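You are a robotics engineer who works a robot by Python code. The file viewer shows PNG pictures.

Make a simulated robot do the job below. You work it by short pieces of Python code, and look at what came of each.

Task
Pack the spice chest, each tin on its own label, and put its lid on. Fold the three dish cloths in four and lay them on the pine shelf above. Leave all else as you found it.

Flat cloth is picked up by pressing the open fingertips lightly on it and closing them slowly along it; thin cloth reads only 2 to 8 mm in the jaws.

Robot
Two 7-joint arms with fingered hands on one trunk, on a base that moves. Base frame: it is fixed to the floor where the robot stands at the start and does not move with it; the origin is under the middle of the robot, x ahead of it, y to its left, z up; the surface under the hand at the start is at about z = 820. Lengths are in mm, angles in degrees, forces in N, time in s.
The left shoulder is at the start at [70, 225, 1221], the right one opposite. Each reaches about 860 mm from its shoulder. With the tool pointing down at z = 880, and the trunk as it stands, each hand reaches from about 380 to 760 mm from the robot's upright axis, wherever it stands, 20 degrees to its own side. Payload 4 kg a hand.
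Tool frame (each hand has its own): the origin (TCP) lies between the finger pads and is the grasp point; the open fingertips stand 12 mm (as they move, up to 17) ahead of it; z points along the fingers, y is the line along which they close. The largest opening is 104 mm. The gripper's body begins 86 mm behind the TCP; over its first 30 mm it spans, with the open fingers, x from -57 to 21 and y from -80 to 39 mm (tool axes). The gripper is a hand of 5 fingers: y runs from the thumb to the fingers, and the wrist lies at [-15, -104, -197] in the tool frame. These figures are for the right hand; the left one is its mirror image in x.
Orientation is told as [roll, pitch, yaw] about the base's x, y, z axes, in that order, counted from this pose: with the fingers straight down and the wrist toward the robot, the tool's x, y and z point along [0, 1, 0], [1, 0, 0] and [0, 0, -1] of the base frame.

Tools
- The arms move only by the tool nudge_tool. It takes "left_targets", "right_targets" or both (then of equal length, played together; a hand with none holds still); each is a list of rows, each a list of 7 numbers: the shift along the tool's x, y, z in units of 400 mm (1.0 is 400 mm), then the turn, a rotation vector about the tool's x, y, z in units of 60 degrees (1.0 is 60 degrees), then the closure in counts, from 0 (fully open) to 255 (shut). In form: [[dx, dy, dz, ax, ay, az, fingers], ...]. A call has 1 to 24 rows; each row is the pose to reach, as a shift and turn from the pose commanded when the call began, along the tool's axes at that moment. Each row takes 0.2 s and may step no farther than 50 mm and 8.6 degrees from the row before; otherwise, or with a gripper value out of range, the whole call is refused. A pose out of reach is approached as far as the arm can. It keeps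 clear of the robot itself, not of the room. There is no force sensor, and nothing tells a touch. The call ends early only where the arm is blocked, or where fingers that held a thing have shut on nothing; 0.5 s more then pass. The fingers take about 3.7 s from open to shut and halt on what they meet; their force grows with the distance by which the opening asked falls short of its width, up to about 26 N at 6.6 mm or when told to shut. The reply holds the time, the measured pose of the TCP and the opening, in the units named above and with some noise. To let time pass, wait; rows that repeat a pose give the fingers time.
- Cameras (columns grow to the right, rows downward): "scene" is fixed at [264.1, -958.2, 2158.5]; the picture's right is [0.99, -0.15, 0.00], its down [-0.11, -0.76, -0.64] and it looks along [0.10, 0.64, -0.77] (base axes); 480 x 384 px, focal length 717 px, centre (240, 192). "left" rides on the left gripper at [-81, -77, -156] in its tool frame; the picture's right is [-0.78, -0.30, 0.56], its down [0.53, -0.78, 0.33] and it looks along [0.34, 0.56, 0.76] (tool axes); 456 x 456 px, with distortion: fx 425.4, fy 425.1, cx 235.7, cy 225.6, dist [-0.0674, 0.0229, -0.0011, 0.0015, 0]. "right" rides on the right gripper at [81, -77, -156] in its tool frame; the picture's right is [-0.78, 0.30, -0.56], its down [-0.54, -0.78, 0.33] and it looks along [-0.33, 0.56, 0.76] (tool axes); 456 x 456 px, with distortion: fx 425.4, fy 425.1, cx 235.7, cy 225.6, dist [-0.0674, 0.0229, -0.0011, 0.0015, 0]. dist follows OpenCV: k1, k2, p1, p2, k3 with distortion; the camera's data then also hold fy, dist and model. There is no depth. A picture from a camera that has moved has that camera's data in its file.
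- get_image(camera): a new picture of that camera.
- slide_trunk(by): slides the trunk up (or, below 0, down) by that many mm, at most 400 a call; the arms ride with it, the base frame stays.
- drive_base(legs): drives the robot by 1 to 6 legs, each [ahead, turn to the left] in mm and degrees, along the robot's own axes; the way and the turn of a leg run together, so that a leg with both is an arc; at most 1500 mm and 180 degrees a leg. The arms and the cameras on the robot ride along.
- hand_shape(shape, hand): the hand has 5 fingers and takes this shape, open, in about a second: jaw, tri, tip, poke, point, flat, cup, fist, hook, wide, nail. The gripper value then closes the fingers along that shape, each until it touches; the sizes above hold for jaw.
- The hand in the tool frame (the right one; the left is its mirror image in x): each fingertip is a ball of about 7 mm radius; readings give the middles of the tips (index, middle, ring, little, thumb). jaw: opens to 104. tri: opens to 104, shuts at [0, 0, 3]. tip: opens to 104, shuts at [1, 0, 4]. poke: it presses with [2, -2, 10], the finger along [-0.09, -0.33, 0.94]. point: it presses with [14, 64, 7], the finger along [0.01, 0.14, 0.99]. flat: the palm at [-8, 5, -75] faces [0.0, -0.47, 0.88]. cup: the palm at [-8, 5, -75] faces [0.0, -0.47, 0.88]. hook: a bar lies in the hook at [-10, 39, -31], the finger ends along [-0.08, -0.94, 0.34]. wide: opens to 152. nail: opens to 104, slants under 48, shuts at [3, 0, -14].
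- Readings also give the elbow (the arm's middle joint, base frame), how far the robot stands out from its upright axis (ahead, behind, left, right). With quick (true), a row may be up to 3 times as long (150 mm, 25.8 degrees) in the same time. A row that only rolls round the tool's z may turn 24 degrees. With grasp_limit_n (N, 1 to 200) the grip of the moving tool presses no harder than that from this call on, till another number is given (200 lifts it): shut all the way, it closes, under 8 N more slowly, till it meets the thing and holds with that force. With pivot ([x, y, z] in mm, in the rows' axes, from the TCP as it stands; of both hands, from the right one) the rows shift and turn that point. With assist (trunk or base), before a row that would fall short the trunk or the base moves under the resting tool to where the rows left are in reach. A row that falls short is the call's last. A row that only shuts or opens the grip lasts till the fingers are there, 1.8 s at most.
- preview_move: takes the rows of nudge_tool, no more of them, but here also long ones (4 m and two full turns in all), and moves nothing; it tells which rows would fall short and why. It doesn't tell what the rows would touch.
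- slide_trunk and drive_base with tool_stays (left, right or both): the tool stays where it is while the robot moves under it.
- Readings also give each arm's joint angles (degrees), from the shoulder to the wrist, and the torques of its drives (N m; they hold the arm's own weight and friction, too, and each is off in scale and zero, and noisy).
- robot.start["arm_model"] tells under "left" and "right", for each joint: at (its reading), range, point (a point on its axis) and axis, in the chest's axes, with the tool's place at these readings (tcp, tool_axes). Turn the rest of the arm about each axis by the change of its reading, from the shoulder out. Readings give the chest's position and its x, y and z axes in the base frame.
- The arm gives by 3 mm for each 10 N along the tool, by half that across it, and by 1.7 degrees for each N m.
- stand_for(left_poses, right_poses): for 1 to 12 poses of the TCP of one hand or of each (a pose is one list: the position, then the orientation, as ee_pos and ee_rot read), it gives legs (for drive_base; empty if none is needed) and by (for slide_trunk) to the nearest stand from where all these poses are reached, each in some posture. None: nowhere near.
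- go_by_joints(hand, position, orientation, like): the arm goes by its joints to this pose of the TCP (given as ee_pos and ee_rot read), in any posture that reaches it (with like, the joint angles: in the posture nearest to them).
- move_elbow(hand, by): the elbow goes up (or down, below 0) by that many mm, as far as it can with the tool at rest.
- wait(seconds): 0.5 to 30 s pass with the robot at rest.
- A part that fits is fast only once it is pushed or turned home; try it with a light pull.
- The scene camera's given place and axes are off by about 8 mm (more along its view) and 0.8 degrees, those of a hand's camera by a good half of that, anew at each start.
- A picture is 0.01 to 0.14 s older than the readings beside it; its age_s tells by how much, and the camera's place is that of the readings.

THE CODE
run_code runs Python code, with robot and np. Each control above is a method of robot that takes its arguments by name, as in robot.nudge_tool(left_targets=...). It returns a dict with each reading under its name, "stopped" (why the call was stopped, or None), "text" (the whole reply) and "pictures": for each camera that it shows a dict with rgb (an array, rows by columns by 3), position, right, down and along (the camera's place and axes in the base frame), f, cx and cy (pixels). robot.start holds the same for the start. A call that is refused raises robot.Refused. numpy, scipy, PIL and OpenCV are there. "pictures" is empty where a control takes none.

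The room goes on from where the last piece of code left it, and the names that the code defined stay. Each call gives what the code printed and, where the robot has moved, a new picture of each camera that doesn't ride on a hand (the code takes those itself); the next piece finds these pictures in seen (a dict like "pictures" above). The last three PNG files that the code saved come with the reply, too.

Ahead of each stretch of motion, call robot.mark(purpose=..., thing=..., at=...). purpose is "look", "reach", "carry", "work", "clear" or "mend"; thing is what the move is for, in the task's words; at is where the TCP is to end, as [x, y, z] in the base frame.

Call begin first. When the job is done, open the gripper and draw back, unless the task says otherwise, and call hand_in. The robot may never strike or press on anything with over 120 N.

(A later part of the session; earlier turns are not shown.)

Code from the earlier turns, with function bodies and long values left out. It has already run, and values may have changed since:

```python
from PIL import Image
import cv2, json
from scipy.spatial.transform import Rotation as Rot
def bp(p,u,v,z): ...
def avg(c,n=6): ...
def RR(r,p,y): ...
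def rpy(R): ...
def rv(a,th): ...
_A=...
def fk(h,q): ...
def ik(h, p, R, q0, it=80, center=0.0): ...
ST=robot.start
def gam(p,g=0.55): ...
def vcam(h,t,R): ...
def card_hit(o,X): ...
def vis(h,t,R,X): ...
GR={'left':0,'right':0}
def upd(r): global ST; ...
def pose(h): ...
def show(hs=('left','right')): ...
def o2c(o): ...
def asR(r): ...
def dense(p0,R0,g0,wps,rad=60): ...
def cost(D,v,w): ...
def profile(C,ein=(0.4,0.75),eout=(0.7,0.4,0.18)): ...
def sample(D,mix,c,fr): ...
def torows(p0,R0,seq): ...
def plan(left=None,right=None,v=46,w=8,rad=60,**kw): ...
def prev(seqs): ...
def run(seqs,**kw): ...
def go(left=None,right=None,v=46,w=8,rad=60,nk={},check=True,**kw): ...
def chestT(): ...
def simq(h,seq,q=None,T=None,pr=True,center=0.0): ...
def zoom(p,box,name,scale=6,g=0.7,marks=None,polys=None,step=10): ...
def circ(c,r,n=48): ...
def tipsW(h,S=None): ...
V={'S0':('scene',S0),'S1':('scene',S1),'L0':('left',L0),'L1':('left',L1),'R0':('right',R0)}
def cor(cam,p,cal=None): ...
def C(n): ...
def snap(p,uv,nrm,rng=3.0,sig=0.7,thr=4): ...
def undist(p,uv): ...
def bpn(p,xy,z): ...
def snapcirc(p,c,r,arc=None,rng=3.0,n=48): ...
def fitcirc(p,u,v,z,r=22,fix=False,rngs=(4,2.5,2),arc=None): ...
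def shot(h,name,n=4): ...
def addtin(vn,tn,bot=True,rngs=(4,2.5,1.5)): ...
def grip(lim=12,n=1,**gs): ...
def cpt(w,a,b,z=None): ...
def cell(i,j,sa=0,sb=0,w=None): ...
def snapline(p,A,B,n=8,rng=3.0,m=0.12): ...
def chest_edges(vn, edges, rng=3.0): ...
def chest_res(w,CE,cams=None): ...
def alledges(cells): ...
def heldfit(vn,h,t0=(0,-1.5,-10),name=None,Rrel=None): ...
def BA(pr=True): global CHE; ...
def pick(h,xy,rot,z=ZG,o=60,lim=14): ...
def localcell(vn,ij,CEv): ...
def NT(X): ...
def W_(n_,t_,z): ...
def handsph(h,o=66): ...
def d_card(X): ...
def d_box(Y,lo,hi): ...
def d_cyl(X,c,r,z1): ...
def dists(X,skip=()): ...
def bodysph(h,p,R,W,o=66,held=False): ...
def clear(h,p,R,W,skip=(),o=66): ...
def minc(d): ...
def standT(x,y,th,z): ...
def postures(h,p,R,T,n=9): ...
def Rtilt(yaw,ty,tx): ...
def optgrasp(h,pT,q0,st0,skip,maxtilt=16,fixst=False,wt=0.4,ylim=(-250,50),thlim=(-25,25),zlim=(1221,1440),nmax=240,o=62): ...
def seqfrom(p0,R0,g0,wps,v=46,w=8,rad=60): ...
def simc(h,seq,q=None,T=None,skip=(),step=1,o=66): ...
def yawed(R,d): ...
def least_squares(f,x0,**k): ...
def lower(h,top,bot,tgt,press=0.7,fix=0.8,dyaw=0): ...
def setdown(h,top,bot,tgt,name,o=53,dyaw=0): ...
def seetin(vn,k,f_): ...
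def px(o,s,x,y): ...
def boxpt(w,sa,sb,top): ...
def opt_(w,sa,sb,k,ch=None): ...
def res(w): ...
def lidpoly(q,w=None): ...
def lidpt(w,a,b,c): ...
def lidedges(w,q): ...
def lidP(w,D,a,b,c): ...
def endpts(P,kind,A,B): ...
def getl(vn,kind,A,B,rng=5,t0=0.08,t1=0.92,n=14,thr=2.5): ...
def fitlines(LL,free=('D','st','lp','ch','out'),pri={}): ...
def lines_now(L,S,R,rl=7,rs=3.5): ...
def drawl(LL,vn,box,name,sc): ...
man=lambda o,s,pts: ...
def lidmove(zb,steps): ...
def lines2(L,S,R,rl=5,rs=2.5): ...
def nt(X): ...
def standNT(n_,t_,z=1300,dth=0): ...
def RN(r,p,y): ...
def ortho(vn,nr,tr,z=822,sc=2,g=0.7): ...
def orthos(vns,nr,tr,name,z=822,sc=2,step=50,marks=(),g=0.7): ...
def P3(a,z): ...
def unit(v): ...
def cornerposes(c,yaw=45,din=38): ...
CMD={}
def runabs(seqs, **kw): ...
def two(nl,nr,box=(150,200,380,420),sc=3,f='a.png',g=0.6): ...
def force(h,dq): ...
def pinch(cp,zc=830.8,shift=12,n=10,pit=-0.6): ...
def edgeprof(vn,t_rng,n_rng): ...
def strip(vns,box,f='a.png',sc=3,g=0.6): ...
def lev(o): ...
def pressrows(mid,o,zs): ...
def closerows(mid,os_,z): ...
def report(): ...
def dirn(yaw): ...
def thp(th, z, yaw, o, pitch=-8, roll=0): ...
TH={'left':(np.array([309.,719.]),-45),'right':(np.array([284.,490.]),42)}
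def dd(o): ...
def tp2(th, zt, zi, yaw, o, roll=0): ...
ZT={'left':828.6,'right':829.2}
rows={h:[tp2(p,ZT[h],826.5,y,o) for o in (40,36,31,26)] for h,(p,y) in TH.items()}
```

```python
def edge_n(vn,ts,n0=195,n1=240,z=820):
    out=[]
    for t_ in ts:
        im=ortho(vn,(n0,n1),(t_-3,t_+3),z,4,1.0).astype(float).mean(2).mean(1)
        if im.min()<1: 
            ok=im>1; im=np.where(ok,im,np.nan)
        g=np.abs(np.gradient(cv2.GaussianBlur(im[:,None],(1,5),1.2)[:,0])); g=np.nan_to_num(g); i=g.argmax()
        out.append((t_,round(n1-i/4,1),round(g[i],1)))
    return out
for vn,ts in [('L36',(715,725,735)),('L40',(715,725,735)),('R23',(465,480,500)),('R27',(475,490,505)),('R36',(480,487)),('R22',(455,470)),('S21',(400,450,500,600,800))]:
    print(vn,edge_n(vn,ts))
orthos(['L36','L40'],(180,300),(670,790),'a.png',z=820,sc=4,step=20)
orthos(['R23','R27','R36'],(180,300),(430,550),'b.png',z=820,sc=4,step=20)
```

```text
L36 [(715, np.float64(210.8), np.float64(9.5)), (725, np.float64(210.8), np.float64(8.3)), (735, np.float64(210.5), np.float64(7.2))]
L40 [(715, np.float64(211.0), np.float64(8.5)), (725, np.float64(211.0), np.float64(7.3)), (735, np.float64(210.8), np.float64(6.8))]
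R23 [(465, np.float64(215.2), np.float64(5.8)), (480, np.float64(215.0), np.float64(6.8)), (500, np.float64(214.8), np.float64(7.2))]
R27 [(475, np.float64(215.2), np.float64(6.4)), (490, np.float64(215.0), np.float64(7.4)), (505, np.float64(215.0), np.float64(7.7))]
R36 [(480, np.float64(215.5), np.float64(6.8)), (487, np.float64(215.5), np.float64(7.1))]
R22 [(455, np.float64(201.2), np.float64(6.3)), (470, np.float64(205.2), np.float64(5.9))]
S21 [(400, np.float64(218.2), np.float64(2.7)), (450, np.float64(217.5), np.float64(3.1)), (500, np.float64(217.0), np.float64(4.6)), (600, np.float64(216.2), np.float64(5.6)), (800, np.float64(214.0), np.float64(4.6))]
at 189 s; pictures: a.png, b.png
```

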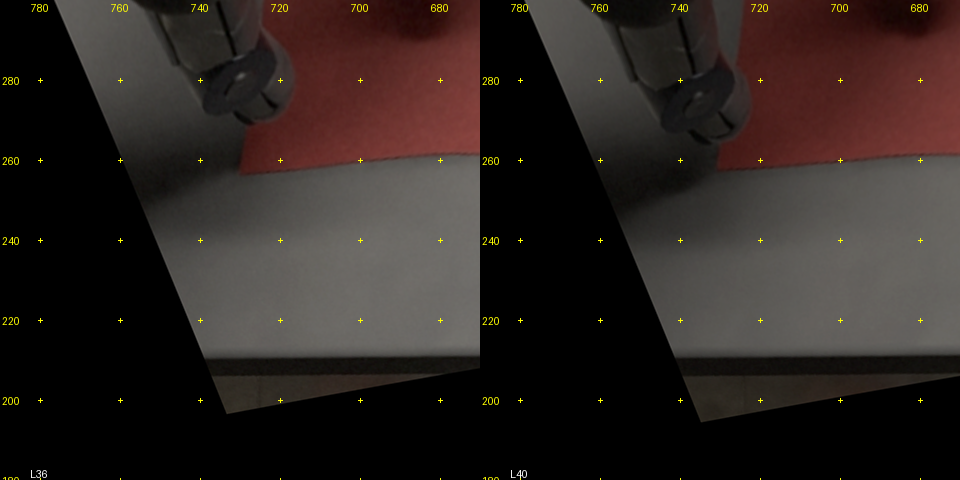

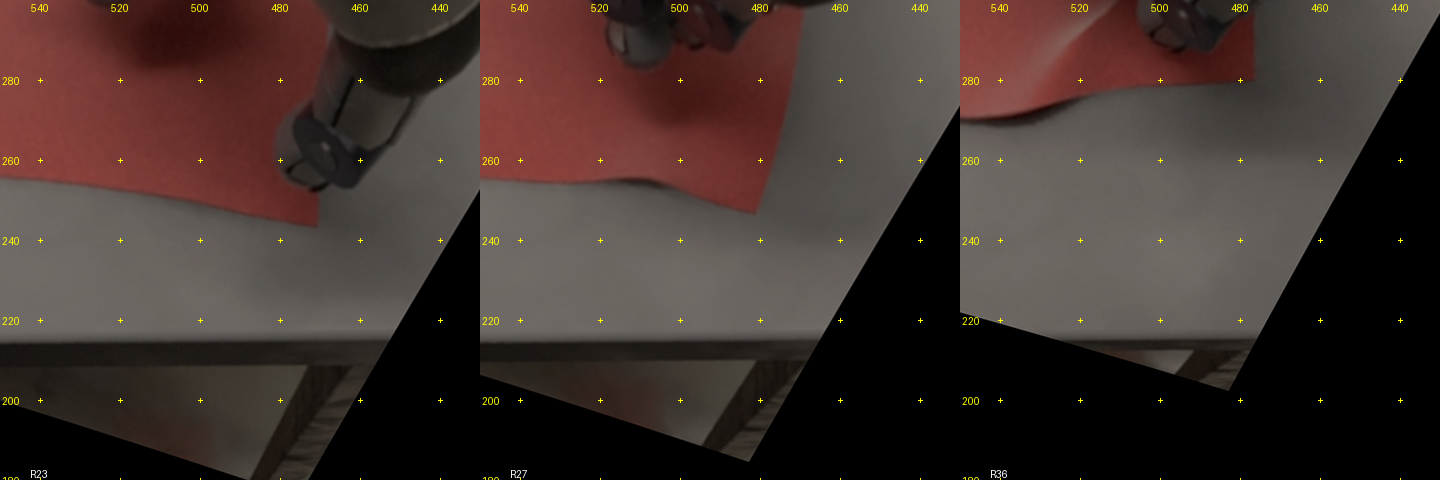

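```python
def EDGE(t_): return 215-(t_-490)*0.0165
def ip(ix,z,yaw,o,pitch,roll=0):
    # TCP pose with the index centre at ix (n,t), height z
    R=RN(roll,pitch,yaw); return (P3(ix,z)-R@np.array([0,dd(o)/2,3.8 if o<80 else 2.5]),R,o2c(o))
def tcp(n_,t_,z,pitch,yaw,g=255,roll=0): return (W_(n_,t_,z),RN(roll,pitch,yaw),g)
print([ (np.round(j['range']).tolist()) for j in robot.start['arm_model']['right']['joints']] if 'joints' in robot.start['arm_model']['right'] else _A['right'][5])
print(_A['left'][5])
def chain(h,wps,T,q=None,n=4,center=0.05):
    q=np.array(ST[h+'_joint angles']) if q is None else q; c,A=T; prevp=None; rg=_A[h][5]
    for name,(p,R,g) in wps:
        if prevp is not None:
            for s in np.linspace(0,1,n+1)[1:-1]:
                pp=prevp[0]+(p-prevp[0])*s; RRm=Rot.from_rotvec(Rot.from_matrix(R@prevp[1].T).as_rotvec()*s).as_matrix()@prevp[1]
                q,ep,er,pts=ik(h,A.T@(pp-c),A.T@RRm,q,it=40,center=center)
        q,ep,er,pts=ik(h,A.T@(p-c),A.T@R,q,it=60,center=center); W=NT(pts@A.T+c); prevp=(p,R)
        print(f'{h[0]} {name:8s}',NT(p)[0].round(),'q',q.round().astype(int).tolist(),'marg',int(np.minimum(q-rg[:,0],rg[:,1]-q).min()),'elb',W[3].round(),'wr',W[5].round(),'ERR' if ep>1 or er>1 else '',round(ep),round(er))
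    return q
def redseq(tb=600):
    L=[('press',ip((314,698),826,-5,104,-3)),('edge',ip((213,702),826,-5,45,-32)),('lift',tcp(300,700,1000,-32,-20)),('turn',tcp(436,tb,1075,-25,-85)),('out',tcp(436,tb-165,905,-25,-85)),('back',tcp(436,tb-12,840,-15,-85))]
    R=[('press',ip((301,493),826,15,104,-3)),('edge',ip((217,490),826,25,45,-32)),('lift',tcp(240,490,1000,-32,10)),('turn',tcp(206,tb,1075,-25,-55)),('out',tcp(206,tb-165,905,-25,-55)),('back',tcp(206,tb-12,840,-15,-55))]
    return L,R
for n0,z0 in [(-230,1300),(-280,1250)]:
    print(n0,z0); L,R=redseq(); T=standNT(n0,741,z0); chain('left',L,T); chain('right',R,T)
```

```text
[[ -66.  170.]
 [ -23.  147.]
 [-147.  147.]
 [   2.  144.]
 [-164.  164.]
 [-115.  115.]
 [-172.  172.]]
[[ -66.  170.]
 [ -23.  147.]
 [-147.  147.]
 [   2.  144.]
 [-164.  164.]
 [-115.  115.]
 [-172.  172.]]
-230 1300
l press    [254. 703. 825.] q [50, 14, -94, 91, 9, -74, 88] marg 36 elb [  87. 1026. 1089.] wr [ 141.  728. 1017.]  0 0
l edge     [185. 704. 813.] q [18, 15, -85, 94, -51, -74, 94] marg 38 elb [ -58. 1035.  993.] wr [ -6. 736. 925.]  0 0
l lift     [ 300.  700. 1000.] q [35, 21, -66, 113, -15, -64, 60] marg 31 elb [  25. 1067. 1046.] wr [ 124.  780. 1112.]  0 0
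l turn     [ 436.  600. 1075.] q [74, -6, -60, 28, 112, -60, -72] marg 17 elb [ 157.  916. 1221.] wr [ 435.  779. 1210.]  0 0
l out      [436. 435. 905.] q [59, -23, -44, 2, 98, -46, -94] marg 0 elb [ 103.  824. 1159.] wr [ 347.  709. 1005.] ERR 144 8
l back     [436. 588. 840.] q [59, -21, -44, 2, 91, -53, -96] marg 0 elb [ 109.  837. 1158.] wr [ 358.  734. 1003.] ERR 86 2
r press    [243. 477. 825.] q [39, 62, -81, 106, 15, -35, 63] marg 38 elb [ -49.  234. 1168.] wr [ 136.  433. 1017.]  0 0
r edge     [191. 478. 813.] q [-26, 31, -3, 101, -78, 16, 100] marg 40 elb [-266.  349. 1035.] wr [ 23. 383. 925.]  0 0
r lift     [ 240.  490. 1000.] q [2, 71, -39, 133, -19, -43, 83] marg 11 elb [-139.  208. 1183.] wr [  52.  442. 1112.]  0 0
r turn     [ 206.  600. 1075.] q [7, -18, -36, 122, -80, -105, 44] marg 4 elb [-106.  631.  995.] wr [  91.  737. 1210.]  0 0
r out      [206. 435. 905.] q [-11, 4, -14, 118, -55, -80, 66] marg 26 elb [-202.  497.  973.] wr [  91.  572. 1040.]  0 0
r back     [206. 588. 840.] q [-4, -6, -29, 100, -59, -90, 78] marg 17 elb [-167.  560.  973.] wr [ 106.  704. 1003.]  0 0
-280 1250
l press    [254. 703. 825.] q [59, 13, -93, 89, 19, -72, 85] marg 36 elb [  69. 1023. 1082.] wr [ 141.  728. 1017.]  0 0
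l edge     [185. 704. 813.] q [29, 16, -86, 99, -40, -77, 90] marg 38 elb [ -54. 1040.  968.] wr [ -6. 736. 925.]  0 0
l lift     [ 300.  700. 1000.] q [47, 21, -67, 109, -4, -64, 60] marg 35 elb [  26. 1067. 1041.] wr [ 124.  780. 1112.]  0 0
l turn     [ 436.  600. 1075.] q [85, -16, -56, 2, 116, -68, -83] marg 0 elb [ 102.  859. 1232.] wr [ 401.  781. 1199.] ERR 36 0
l out      [436. 435. 905.] q [64, -23, -46, 2, 100, -48, -90] marg 0 elb [  63.  824. 1130.] wr [319. 709. 996.] ERR 162 7
l back     [436. 588. 840.] q [64, -20, -45, 2, 91, -56, -92] marg 0 elb [  70.  838. 1131.] wr [332. 736. 997.] ERR 114 3
r press    [243. 477. 825.] q [52, 61, -84, 104, 30, -38, 54] marg 39 elb [ -70.  237. 1142.] wr [ 136.  433. 1017.]  0 0
r edge     [191. 478. 813.] q [-11, 54, -27, 105, -51, -5, 95] marg 39 elb [-230.  253. 1051.] wr [ 23. 383. 925.]  0 0
r lift     [ 240.  490. 1000.] q [25, 72, -48, 130, -2, -44, 75] marg 13 elb [-149.  208. 1148.] wr [  52.  442. 1112.]  0 0
r turn     [ 206.  600. 1075.] q [21, -20, -30, 115, -77, -108, 38] marg 2 elb [-83. 640. 971.] wr [  91.  737. 1210.]  0 0
r out      [206. 435. 905.] q [0, 1, -11, 116, -53, -84, 56] marg 24 elb [-189.  513.  920.] wr [  91.  572. 1040.]  0 0
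r back     [206. 588. 840.] q [5, -8, -26, 100, -57, -94, 70] marg 14 elb [-165.  572.  928.] wr [ 106.  704. 1003.]  0 0
at 189 s; pictures: none, as the robot has not moved
```

```python
def chainq(h,wps,T,q,n=2,center=0.08):
    c,A=T; prevp=None; rg=_A[h][5]; worst=99; wn=''
    for name,(p,R,g) in wps:
        if prevp is not None:
            for s in np.linspace(0,1,n+1)[1:-1]:
                pp=prevp[0]+(p-prevp[0])*s; RRm=Rot.from_rotvec(Rot.from_matrix(R@prevp[1].T).as_rotvec()*s).as_matrix()@prevp[1]
                q,ep,er,pts=ik(h,A.T@(pp-c),A.T@RRm,q,it=20,center=center)
        q,ep,er,pts=ik(h,A.T@(p-c),A.T@R,q,it=32,center=center); prevp=(p,R)
        m=np.minimum(q-rg[:,0],rg[:,1]-q); m[3]=min(q[3]-20,144-q[3]+5); m=m.min()-ep-er
        if m<worst: worst,wn=m,name
    return round(worst),wn
def redseq(tb=600,yl=-75,yr=-50):
    L=[('press',ip((314,698),826,-10,104,-3)),('edge',ip((213,702),826,-10,45,-32)),('lift',tcp(300,700,1000,-32,-30)),('turn',tcp(436,tb,1075,-25,yl)),('out',tcp(436,tb-155,915,-25,yl)),('back',tcp(436,tb-12,840,-15,yl)),('p2',ip((213,tb-13),826,-35,45,-32))]
    R=[('press',ip((301,493),826,15,104,-3)),('edge',ip((217,490),826,20,45,-32)),('lift',tcp(240,490,1000,-32,0)),('turn',tcp(206,tb,1075,-25,yr)),('out',tcp(206,tb-155,915,-25,yr)),('back',tcp(206,tb-12,840,-15,yr)),('p2',ip((215,tb-120),826,15,45,-32))]
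    return L,R
import time; t0=time.time()
qL,qR=[np.array(ST[h+'_joint angles']) for h in ('left','right')]
for dth in (-15,-25,-35):
  for n0 in (-170,-220):
    for t0_ in (741,800):
        L,R=redseq(600); T=standNT(n0,t0_,1280,dth); print(dth,n0,t0_,chainq('left',L,T,qL),chainq('right',R,T,qR))
print(time.time()-t0)
```

```text
-15 -170 741 (7, 'turn') (3, 'turn')
-15 -170 800 (8, 'out') (9, 'turn')
-15 -220 741 (3, 'out') (3, 'turn')
-15 -220 800 (-146, 'p2') (9, 'turn')
-25 -170 741 (8, 'lift') (1, 'turn')
-25 -170 800 (12, 'edge') (7, 'turn')
-25 -220 741 (5, 'turn') (1, 'turn')
-25 -220 800 (5, 'turn') (7, 'turn')
-35 -170 741 (-9, 'lift') (0, 'turn')
-35 -170 800 (7, 'lift') (6, 'turn')
-35 -220 741 (8, 'lift') (0, 'turn')
-35 -220 800 (11, 'edge') (4, 'turn')
1.557755947113037
at 189 s; pictures: none, as the robot has not moved
```

```python
for st in [(-200,787,1300,-25),(-209,766,1300,-25)]:
    print(st); L,R=redseq(590,-75,-42); T=standNT(*st); chain('left',L,T,center=0.08); chain('right',R,T,center=0.08)
```

```text
(-200, 787, 1300, -25)
l press    [254. 709. 825.] q [40, 35, -87, 109, 2, -84, 98] marg 31 elb [ 197. 1042. 1086.] wr [ 144.  743. 1017.]  0 0
l edge     [185. 707. 813.] q [-2, 22, -65, 103, -63, -79, 94] marg 36 elb [-1.00e+00  1.06e+03  9.87e+02] wr [ -2. 755. 925.]  0 0
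l lift     [ 300.  700. 1000.] q [10, 37, -44, 131, -21, -65, 58] marg 13 elb [  93. 1107. 1036.] wr [ 140.  810. 1112.]  0 0
l turn     [ 436.  590. 1075.] q [62, 40, -63, 86, 83, -35, -17] marg 57 elb [ 258. 1039. 1184.] wr [ 404.  766. 1210.]  0 0
l out      [436. 435. 915.] q [55, 2, -54, 37, 90, -28, -55] marg 25 elb [ 208.  841. 1120.] wr [ 404.  611. 1050.]  0 0
l back     [436. 578. 840.] q [44, 19, -52, 54, 82, -35, -48] marg 42 elb [ 206.  948. 1081.] wr [ 411.  729. 1004.]  0 0
l p2       [190. 593. 813.] q [-21, -9, -25, 97, -62, -19, 49] marg 14 elb [-154.  950.  989.] wr [ 40. 716. 925.]  0 0
r press    [243. 477. 825.] q [53, 38, -89, 90, 38, -33, 32] marg 53 elb [-114.  292. 1136.] wr [ 136.  433. 1017.]  0 0
r edge     [190. 480. 813.] q [15, 44, -57, 92, 3, 3, 36] marg 52 elb [-254.  326. 1062.] wr [ 14. 400. 925.]  0 0
r lift     [ 240.  490. 1000.] q [17, 37, -41, 122, 2, -46, 39] marg 21 elb [-227.  345. 1044.] wr [  47.  475. 1112.]  0 0
r turn     [ 206.  590. 1075.] q [9, -13, -49, 123, -56, -97, 37] marg 9 elb [-135.  608.  989.] wr [  64.  698. 1210.]  0 0
r out      [206. 435. 915.] q [2, 13, -33, 113, -38, -69, 56] marg 31 elb [-233.  486.  976.] wr [  64.  543. 1050.]  0 0
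r back     [206. 578. 840.] q [3, 1, -48, 99, -44, -77, 67] marg 24 elb [-201.  548.  971.] wr [  83.  668. 1003.]  0 0
r p2       [188. 463. 813.] q [9, 42, -49, 93, -25, 1, 62] marg 51 elb [-272.  339. 1052.] wr [  5. 398. 925.]  0 0
(-209, 766, 1300, -25)
l press    [254. 709. 825.] q [40, 39, -87, 111, 3, -82, 98] marg 33 elb [ 188. 1041. 1095.] wr [ 144.  743. 1017.]  0 0
l edge     [185. 707. 813.] q [-3, 26, -65, 105, -62, -78, 96] marg 37 elb [  -2. 1058.  995.] wr [ -2. 755. 925.]  0 0
l lift     [ 300.  700. 1000.] q [10, 43, -44, 132, -19, -63, 62] marg 12 elb [  94. 1112. 1057.] wr [ 140.  810. 1112.]  0 0
l turn     [ 436.  590. 1075.] q [64, 43, -66, 86, 89, -34, -21] marg 58 elb [ 248. 1034. 1194.] wr [ 404.  766. 1210.]  0 0
l out      [436. 435. 915.] q [54, 6, -53, 40, 91, -29, -55] marg 28 elb [ 205.  839. 1116.] wr [ 404.  611. 1050.]  0 0
l back     [436. 578. 840.] q [43, 21, -49, 54, 83, -36, -51] marg 43 elb [ 196.  939. 1080.] wr [ 411.  729. 1004.]  0 0
l p2       [190. 593. 813.] q [-23, -10, -20, 99, -51, -14, 36] marg 13 elb [-176.  928.  994.] wr [ 40. 716. 925.]  0 0
r press    [243. 477. 825.] q [52, 35, -88, 90, 35, -35, 34] marg 54 elb [-112.  282. 1128.] wr [ 136.  433. 1017.]  0 0
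r edge     [190. 480. 813.] q [15, 41, -57, 92, -1, 0, 38] marg 51 elb [-257.  315. 1052.] wr [ 14. 400. 925.]  0 0
r lift     [ 240.  490. 1000.] q [19, 34, -45, 121, -1, -48, 41] marg 22 elb [-219.  331. 1039.] wr [  47.  475. 1112.]  0 0
r turn     [ 206.  590. 1075.] q [11, -15, -52, 119, -58, -98, 39] marg 7 elb [-134.  595.  993.] wr [  64.  698. 1210.]  0 0
r out      [206. 435. 915.] q [3, 11, -36, 111, -40, -71, 57] marg 32 elb [-230.  473.  975.] wr [  64.  543. 1050.]  0 0
r back     [206. 578. 840.] q [5, -1, -50, 96, -45, -79, 69] marg 22 elb [-196.  535.  973.] wr [  83.  668. 1003.]  0 0
r p2       [188. 463. 813.] q [11, 40, -52, 93, -28, -2, 63] marg 50 elb [-271.  324. 1046.] wr [  5. 398. 925.]  0 0
at 189 s; pictures: none, as the robot has not moved
```

```python
CMD.clear(); GR['left']=o2c(26); GR['right']=o2c(26)
IX={'left':(np.array([314.,698.]),-10),'right':(np.array([301.,493.]),15)}
wp={}
for h,(p,y) in IX.items():
    p0,R0=pose(h); wp[h]=[(p0+[0,0,16],R0,o2c(28),8),ip(p,862,y,100,-6)]
s=plan(left=wp['left'],right=wp['right'],v=25,w=7); print(prev(s),len(s['left']))
robot.mark(purpose='mend',thing='red dish cloth',at=[round(float(x)) for x in wp['right'][-1][0]])
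r=run(s); show()
if not r['stopped']:
    r=upd(robot.drive_base(legs=[[-110,-24]],tool_stays='both')); show()
    print(r['text'][:300])
shot('left','L53',3); shot('right','R37',3)
orthos(['L53','R37'],(170,420),(440,760),'a.png',z=821,sc=2.8,step=20)
print(nt(np.array(ST['chest position'])))
```

```text
every row is in reach 16
left [119.7, 743.4, 858.1] [-0.2, -6.0, 0.8] open 98.8 q [50, 17, -107, 115, 1, -90, 100] elb [18.0, 1063.0, 1092.0]
right [151.1, 515.3, 858.5] [0.0, -5.8, 25.9] open 100.8 q [29, 76, -86, 128, -12, -42, 85] elb [-27.0, 198.0, 1213.0]
base [-237.2, 707.8, 9.8] chest [-238.0, 708.9, 1300.7] t 192.8
left [120.5, 741.5, 857.5] [-0.2, -5.8, 0.6] open 98.6 q [52, 40, -99, 116, 6, -86, 107] elb [27.0, 1051.0, 1135.0]
right [149.9, 513.0, 858.3] [0.0, -5.7, 25.5] open 100.8 q [60, 38, -96, 96, 31, -33, 46] elb [-153.0, 238.0, 1164.0]
base [-343.5, 714.8, -14.4] chest [-346.4, 713.1, 1300.2] t 197.0
time_s: 197.0
left_ee_pos: [120.5, 741.5, 857.5]
left_ee_rot: [-0.2, -5.8, 0.6]
left_opening: 98.6
left_shape: tip
left_fingertips: [[0.3, 56.2, 2.8], [8.1, -2.9, -47.7], [25.2, -7.5, -55.7], [35.8, -8.2, -61.0], [-0.3, -57.0, 1.9]]
left_joint angles: [52.3, 39.7, -99.2, 116.1, 5.6, -85.5, 107.0]
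le
[-206.13622145  765.51448595]
at 197 s; pictures: scene, a.png
```

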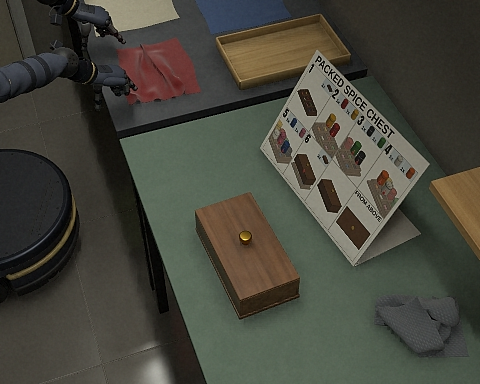

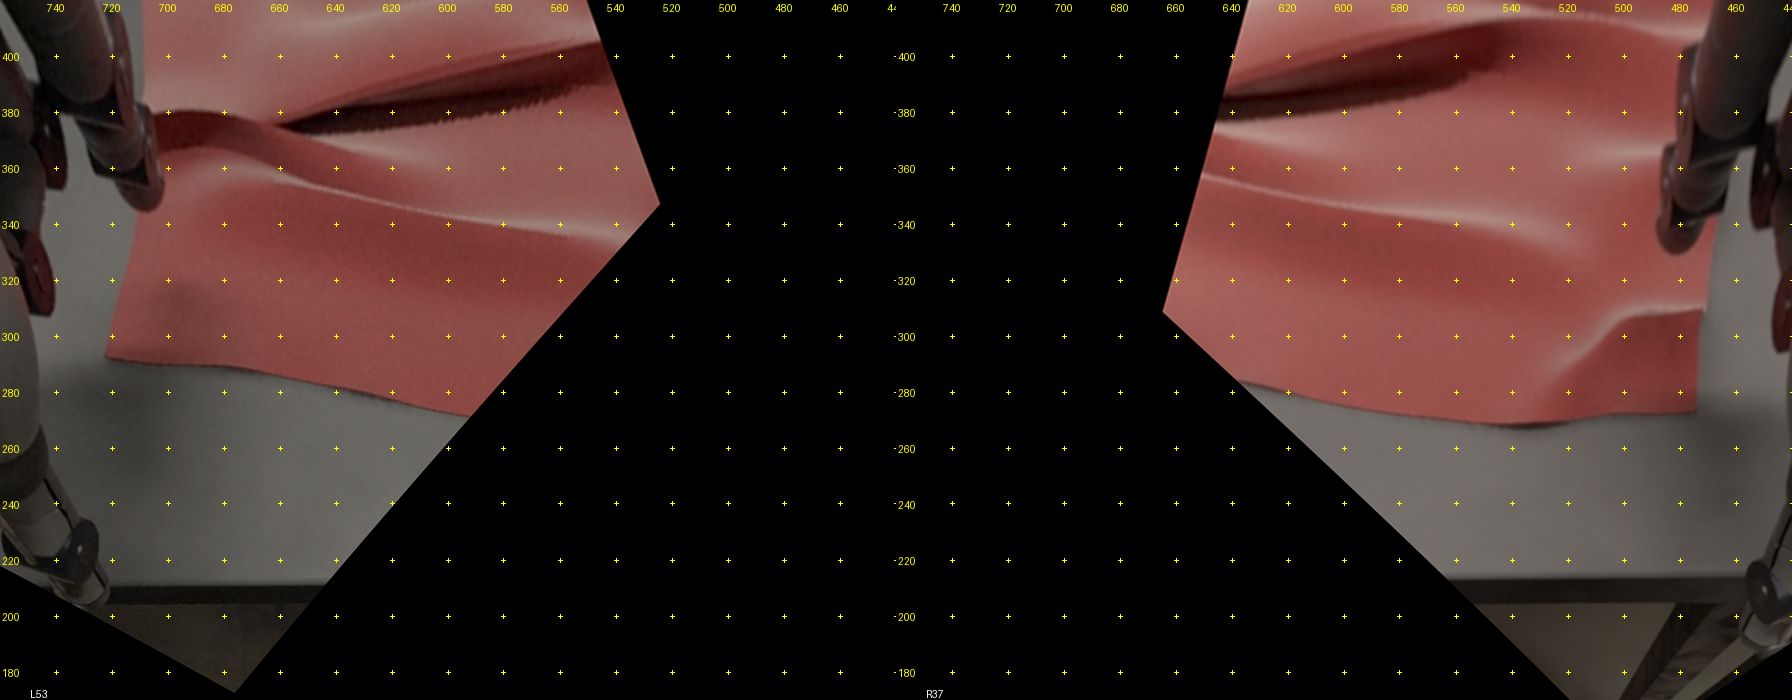

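```python
def pullrows(a,b,yaw0,yaw1,o0=100,o1=48,p0=-6,p1=-35,zs=(850,838,831,827.5,825.6),z=825.2,n=10):
    rows=[ip(a,zz,yaw0,o0,p0) for zz in zs]
    st=np.array([0.5]+[1]*(n-2)+[0.6]); fr=np.cumsum(st)/st.sum()
    for f in fr: rows.append(ip(a+(b-a)*f,z,yaw0+(yaw1-yaw0)*f,o0+(o1-o0)*f,p0+(p1-p0)*f))
    return rows
PB={'left':(np.array([314.,701.]),np.array([213.5,704.]),-10,-10),'right':(np.array([294.,490.]),np.array([216.5,487.]),15,18)}
s={h:pullrows(*v) for h,v in PB.items()}
print(prev(s))
for h in s:
    print(h,[NT(p+R@[0,-dd(104*(1-g/255))/2,2.5])[0].round().tolist() for p,R,g in s[h][3::2]])
CMD.clear(); tq={h:np.array(ST[h+'_joint torques']) for h in s}
robot.mark(purpose='work',thing='red dish cloth',at=[round(float(x)) for x in s['right'][-1][0]])
r=runabs(s); show()
for h in s: print(h,NT(tipsW(h)[[0,4]]).round(1).tolist(),CMD[h][0].round(1),ST[h+'_fingertips'][0])
shot('left','L54',3); shot('right','R38',3); two('L54','R38',box=(130,150,420,456),sc=3)
shot('scene','S22',6); zoom(V['S22'][1],(60,0,230,130),'b.png',scale=7,g=0.6,step=0)
```

```text
every row is in reach
left [[199.0, 721.0, 815.0], [197.0, 721.0, 810.0], [188.0, 719.0, 800.0], [180.0, 717.0, 795.0], [171.0, 716.0, 790.0], [163.0, 714.0, 789.0]]
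right [[182.0, 460.0, 815.0], [181.0, 460.0, 810.0], [177.0, 462.0, 800.0], [173.0, 464.0, 795.0], [170.0, 467.0, 790.0], [166.0, 469.0, 789.0]]
left [48.5, 731.5, 810.4] [0.0, -34.9, 0.9] open 77.0 q [33, 27, -111, 103, -39, -106, 120] elb [-36.0, 1001.0, 1042.0]
right [95.3, 505.2, 810.0] [-0.3, -34.9, 29.1] open 58.5 q [8, 38, -49, 92, -18, 3, 50] elb [-332.0, 280.0, 1035.0]
base [-343.5, 714.8, -14.3] chest [-346.9, 713.1, 1299.8] t 200.5
left [[230.7, 700.7, 838.2], [159.4, 714.0, 788.3]] [ 48.5 731.2 809.7] [-0.6, 53.9, 3.7]
right [[218.5, 489.4, 827.4], [168.3, 472.7, 791.5]] [ 95.8 505.1 809.7] [1.2, 36.1, 4.0]
at 201 s; pictures: scene, a.png, b.png
```

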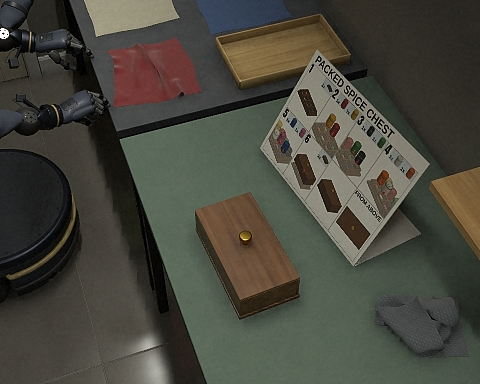

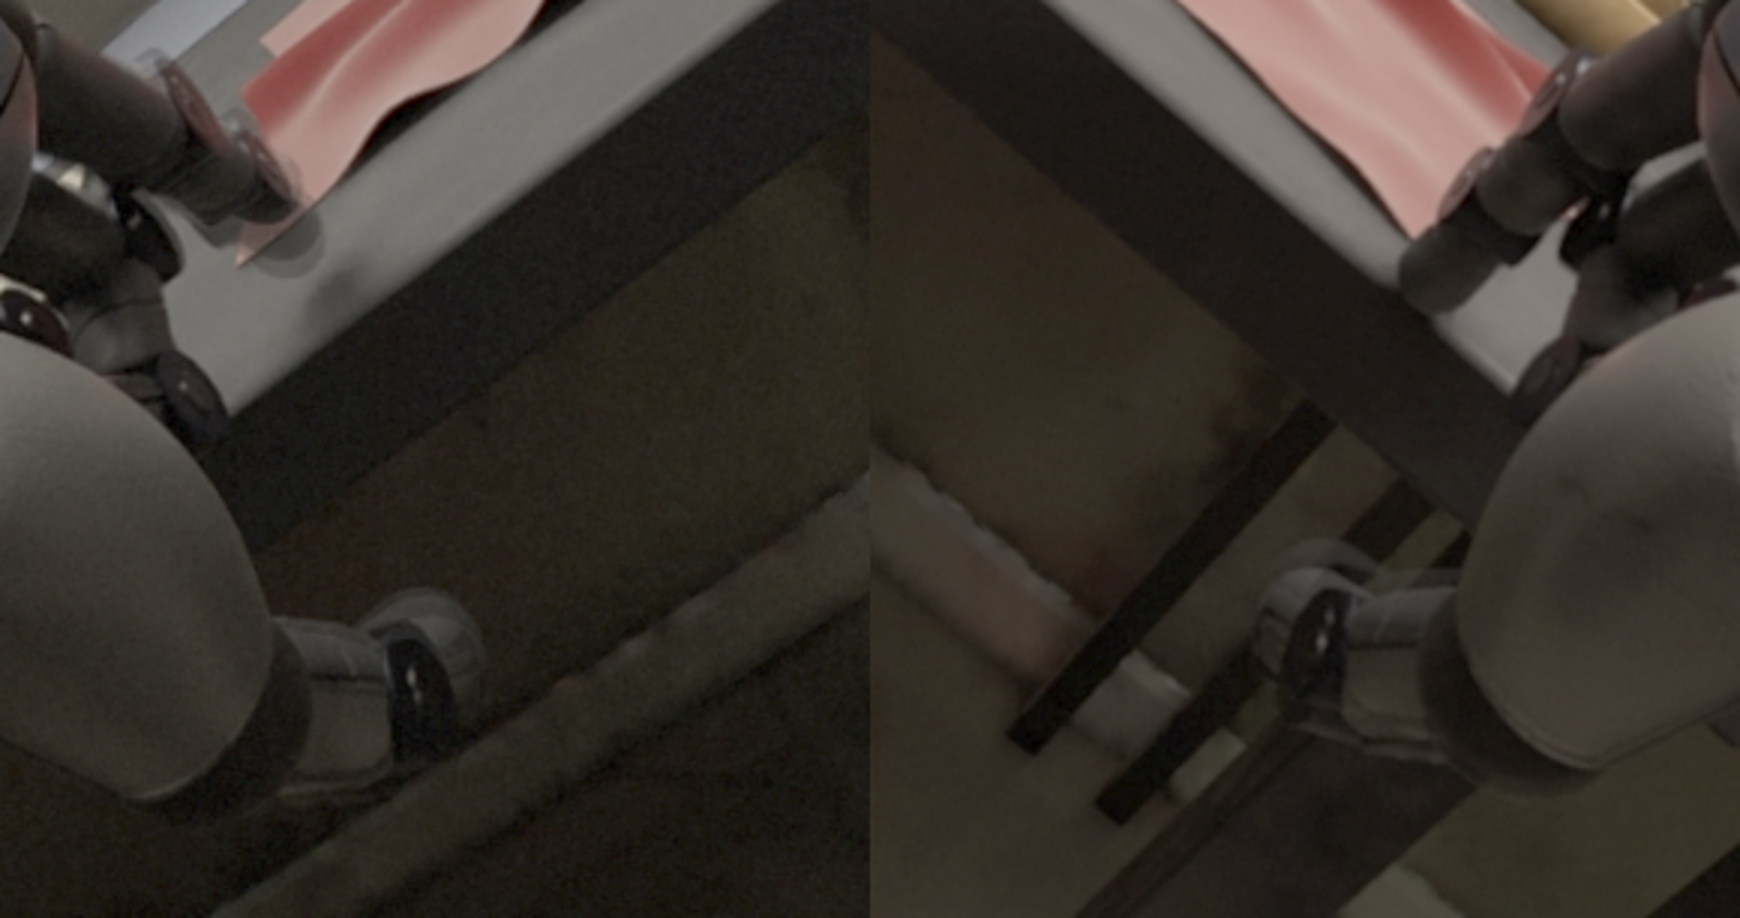

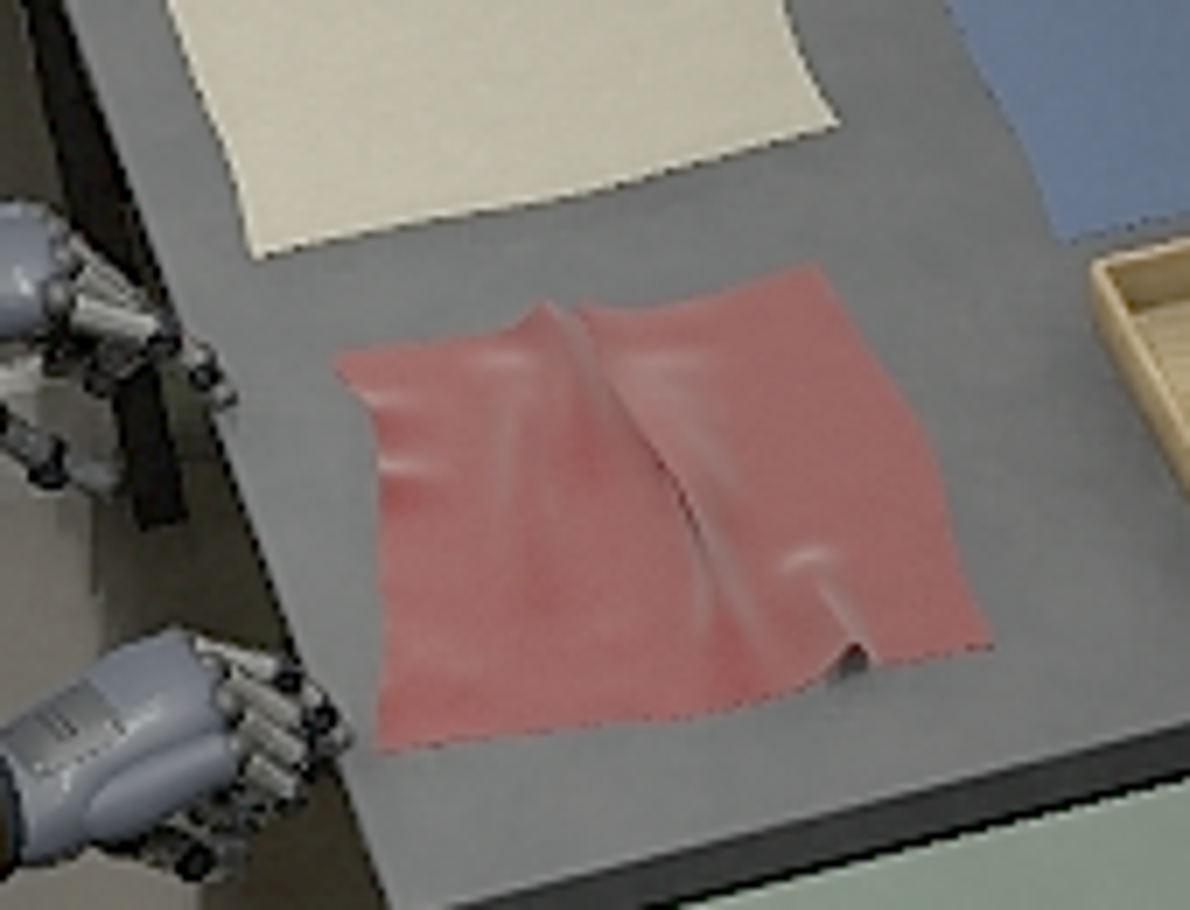

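```python
shot('scene','S23',8); shot('left','L55',3); shot('right','R39',3)
orthos(['S23'],(170,520),(420,780),'a.png',z=821,sc=3,step=20)
orthos(['L55','R39'],(190,340),(440,760),'b.png',z=821,sc=2.8,step=20)
r=robot.preview_move(left_targets=[[0,0,0,0,0,0,GR['left']]]); print(r.keys()); print(r['text'][:600])
```

```text
dict_keys(['stopped', 'text', 'every row is in reach', 'left fingertips at the last pose, as now bent (base frame)', 'pictures'])
every row is in reach
left fingertips at the last pose, as now bent (base frame): [[79.0, 732.0, 827.0], [19.0, 740.0, 847.0], [10.0, 756.0, 851.0], [5.0, 768.0, 856.0], [24.0, 731.0, 789.0]]
at 201 s; pictures: scene, a.png, b.png
```

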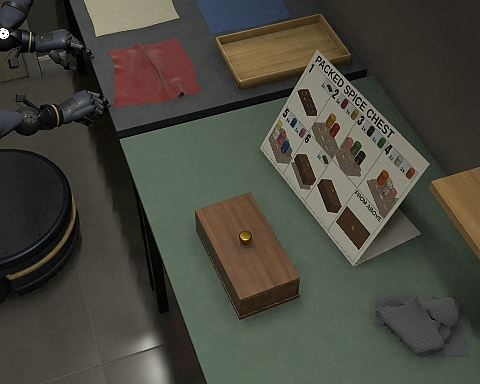

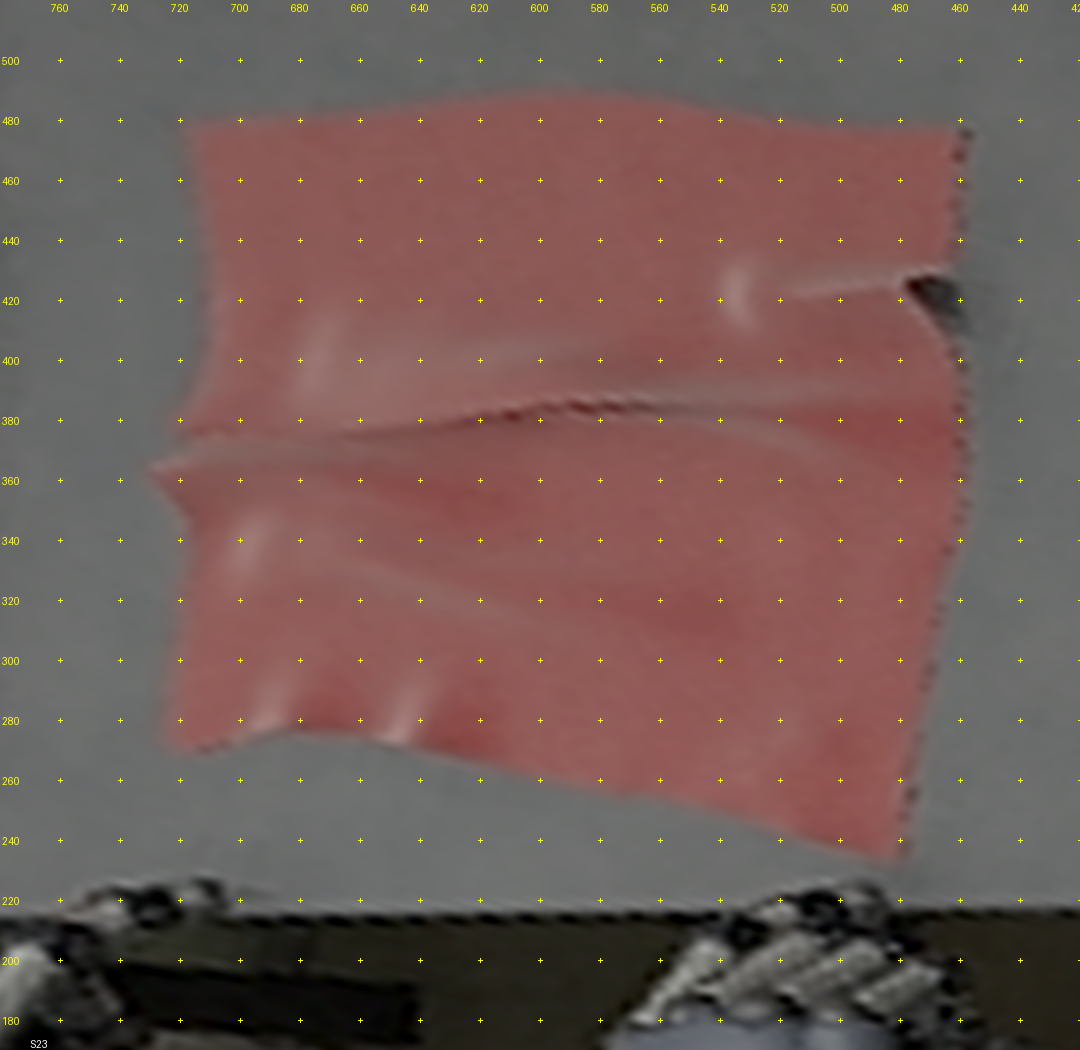

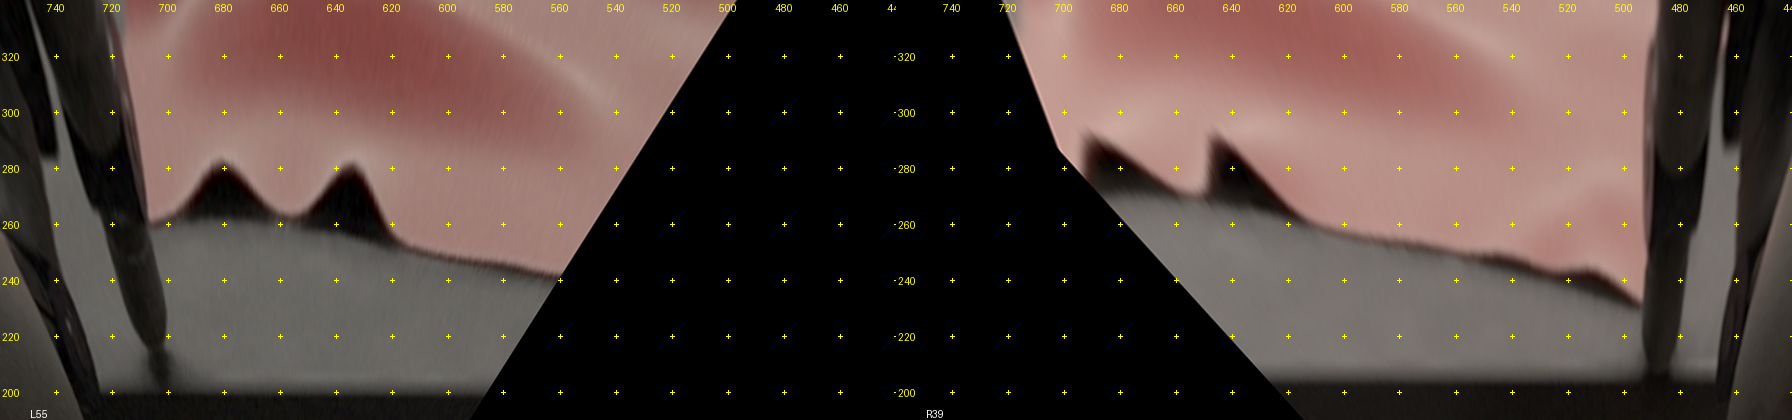

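```python
def ipm(h,ix,z,yaw,pitch,g=None,roll=0):
    # as ip, with the measured index place in the tool frame
    R=RN(roll,pitch,yaw); return (P3(ix,z)-R@np.array(ST[h+'_fingertips'][0]),R,GR[h] if g is None else g)
def pull2(h,a,b,yaw0,yaw1,p0,p1,zs=(834,829,826.5,825.4),z=825.4,n=8):
    rows=[ipm(h,a,zz,yaw0,p0) for zz in zs]
    st=np.array([0.5]+[1]*(n-2)+[0.5]); fr=np.cumsum(st)/st.sum()
    return rows+[ipm(h,a+(b-a)*f,z,yaw0+(yaw1-yaw0)*f,p0+(p1-p0)*f) for f in fr]
CMD.clear()
A_={'left':np.array([291.,707.]),'right':np.array([257.,493.])}; B_={'left':np.array([214.,709.]),'right':np.array([217.,486.])}
O_={'left':85,'right':56}; Y_={'left':-10,'right':18}; P_={'left':-18,'right':-25}
wp={'left':[ip((225,704),855,-10,60,-30)+(15,),ip(A_['left'],852,-10,85,-18)+(8,),ip(A_['left'],840,-10,85,-18)],
    'right':[ip((224,488),850,18,52,-33)+(10,),ip(A_['right'],850,18,56,-25)+(8,),ip(A_['right'],840,18,56,-25)]}
# the preview gives the present tips; the last reading was taken while the fingers still moved
s=plan(**wp,v=25,w=7); print(prev(s),len(s['left']))
robot.mark(purpose='mend',thing='red dish cloth',at=[round(float(x)) for x in wp['right'][-1][0]])
r=run(s); show()
for h in s: print(h,NT(tipsW(h)[[0,4]]).round(1).tolist(),ST[h+'_fingertips'][0])
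s={h:pull2(h,A_[h],B_[h],Y_[h],Y_[h],P_[h],-30) for h in A_}
print(prev(s))
tq={h:np.array(ST[h+'_joint torques']) for h in s}
robot.mark(purpose='work',thing='red dish cloth',at=[round(float(x)) for x in s['right'][-1][0]])
r=runabs(s); show()
for h in s: print(h,NT(tipsW(h)[[0,4]]).round(1).tolist(),CMD[h][0].round(1),ST[h+'_fingertips'][0])
shot('left','L56',3); shot('right','R40',3); two('L56','R40',box=(130,150,420,456),sc=3)
shot('scene','S24',6); zoom(V['S24'][1],(60,0,230,130),'b.png',scale=7,g=0.6,step=0)
```

```text
every row is in reach 10
left [103.5, 748.1, 826.4] [0.0, -18.1, 0.9] open 85.4 q [39, 37, -98, 112, -18, -90, 110] elb [-13.0, 1050.0, 1085.0]
right [129.9, 516.0, 827.4] [0.3, -25.1, 28.7] open 56.0 q [33, 42, -75, 94, -8, -13, 58] elb [-245.0, 243.0, 1085.0]
base [-343.5, 714.8, -14.3] chest [-346.5, 712.9, 1299.3] t 203.7
left [[290.0, 707.0, 838.7], [196.2, 724.2, 808.6]] [0.1, 49.8, 3.3]
right [[256.0, 492.5, 838.9], [195.1, 471.8, 809.4]] [0.0, 34.8, 3.6]
every row is in reach
left [31.7, 736.4, 803.3] [0.2, -29.9, 0.8] open 85.4 q [29, 29, -106, 106, -39, -103, 116] elb [-54.0, 1018.0, 1036.0]
right [93.8, 502.6, 813.0] [-0.3, -30.2, 29.0] open 55.2 q [15, 42, -58, 94, -18, -4, 56] elb [-313.0, 257.0, 1055.0]
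base [-343.5, 714.8, -14.3] chest [-346.9, 713.1, 1300.4] t 206.7
left [[213.8, 709.6, 825.3], [128.0, 725.5, 776.3]] [ 32.1 735.8 803.4] [0.1, 49.8, 3.3]
right [[216.5, 486.3, 826.4], [158.8, 465.8, 792.3]] [ 93.8 502.7 811.1] [0.5, 34.0, 4.3]
at 207 s; pictures: scene, a.png, b.png
```

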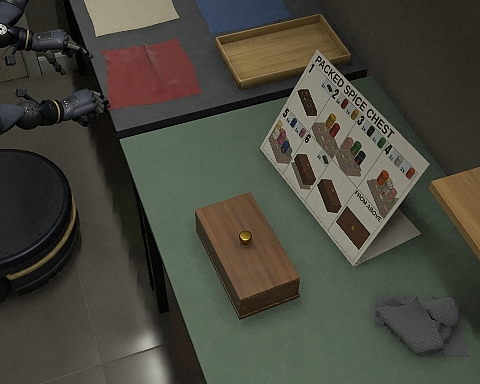

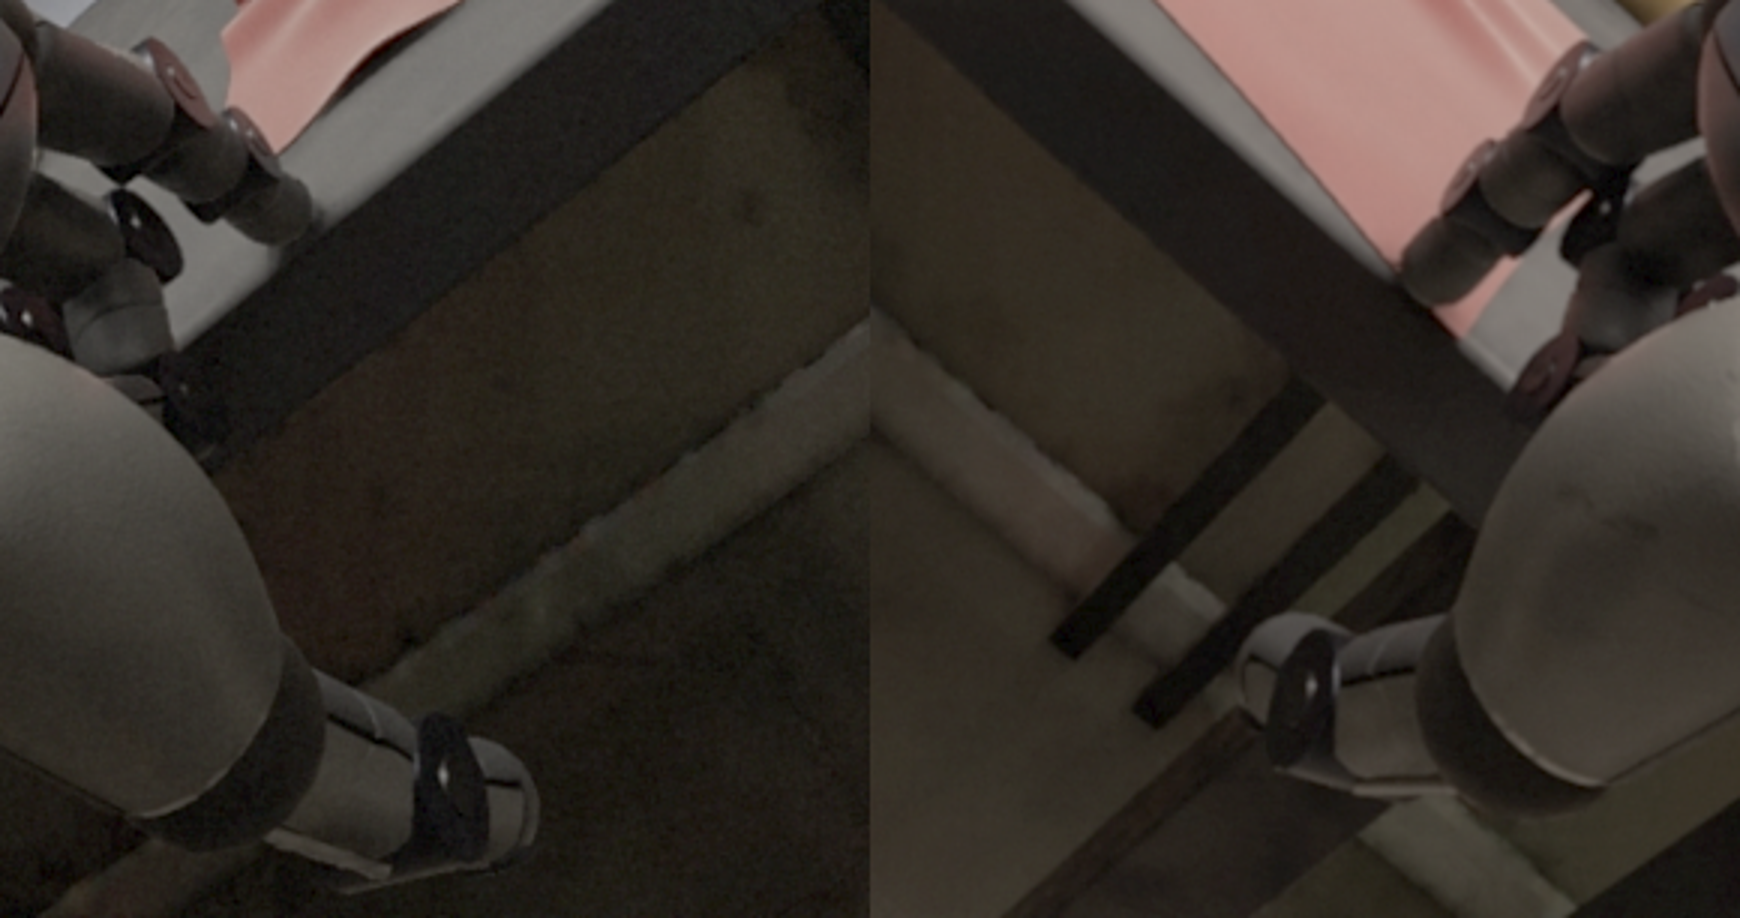

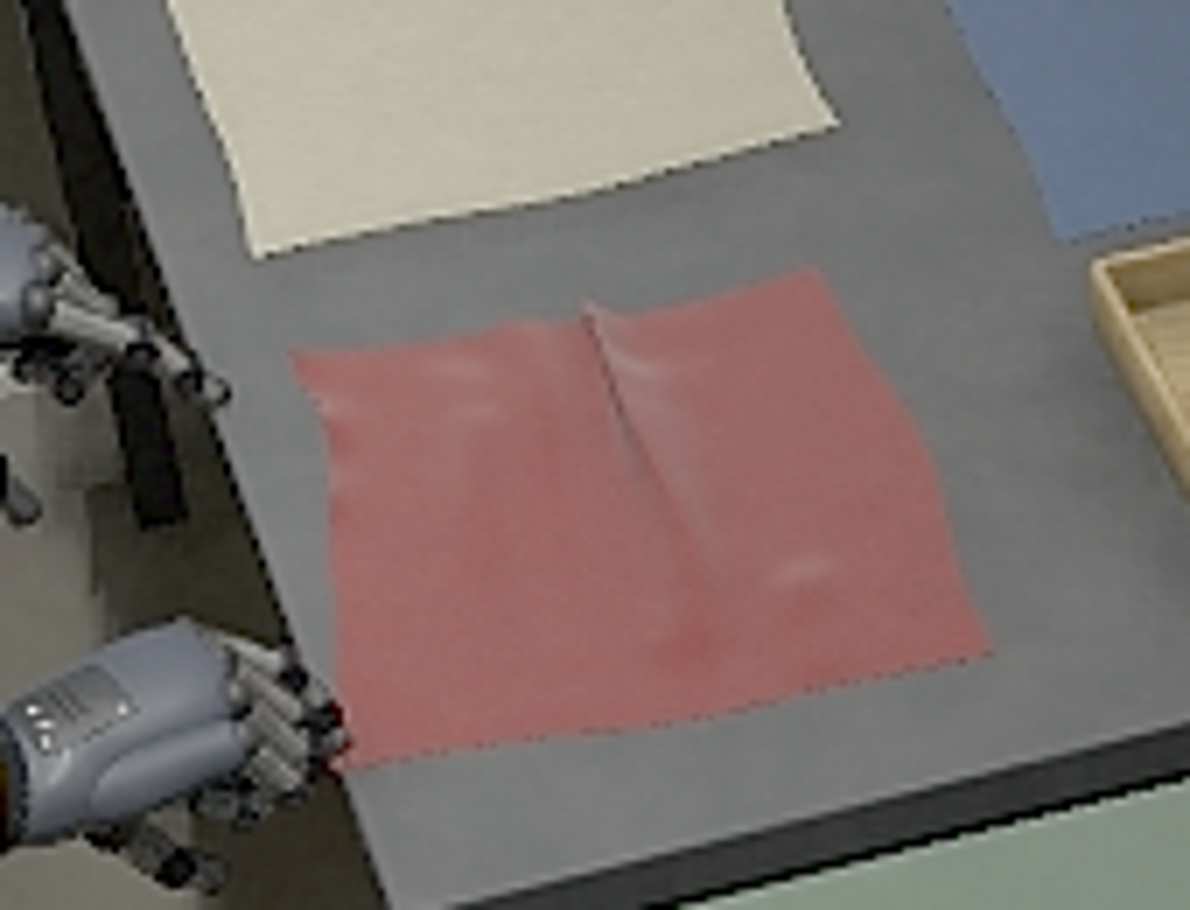

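```python
shot('scene','S25',10)
orthos(['S23','S25'],(190,510),(440,760),'a.png',z=821,sc=3,step=20)
im=np.hstack([gam(V['L56'][1],0.6)['rgb'][:260,100:],gam(V['R40'][1],0.6)['rgb'][:260,:367]]); Image.fromarray(im).resize((int(im.shape[1]*2.6),int(im.shape[0]*2.6)),Image.BICUBIC).save('b.png')
print(ST['left_joint torques'],ST['right_joint torques'])
```

```text
[7.06, 1.13, 2.97, 5.44, -0.87, -0.43, 0.03] [7.22, 5.65, 3.71, 2.45, -0.1, 0.21, 0.06]
at 207 s; pictures: a.png, b.png
```

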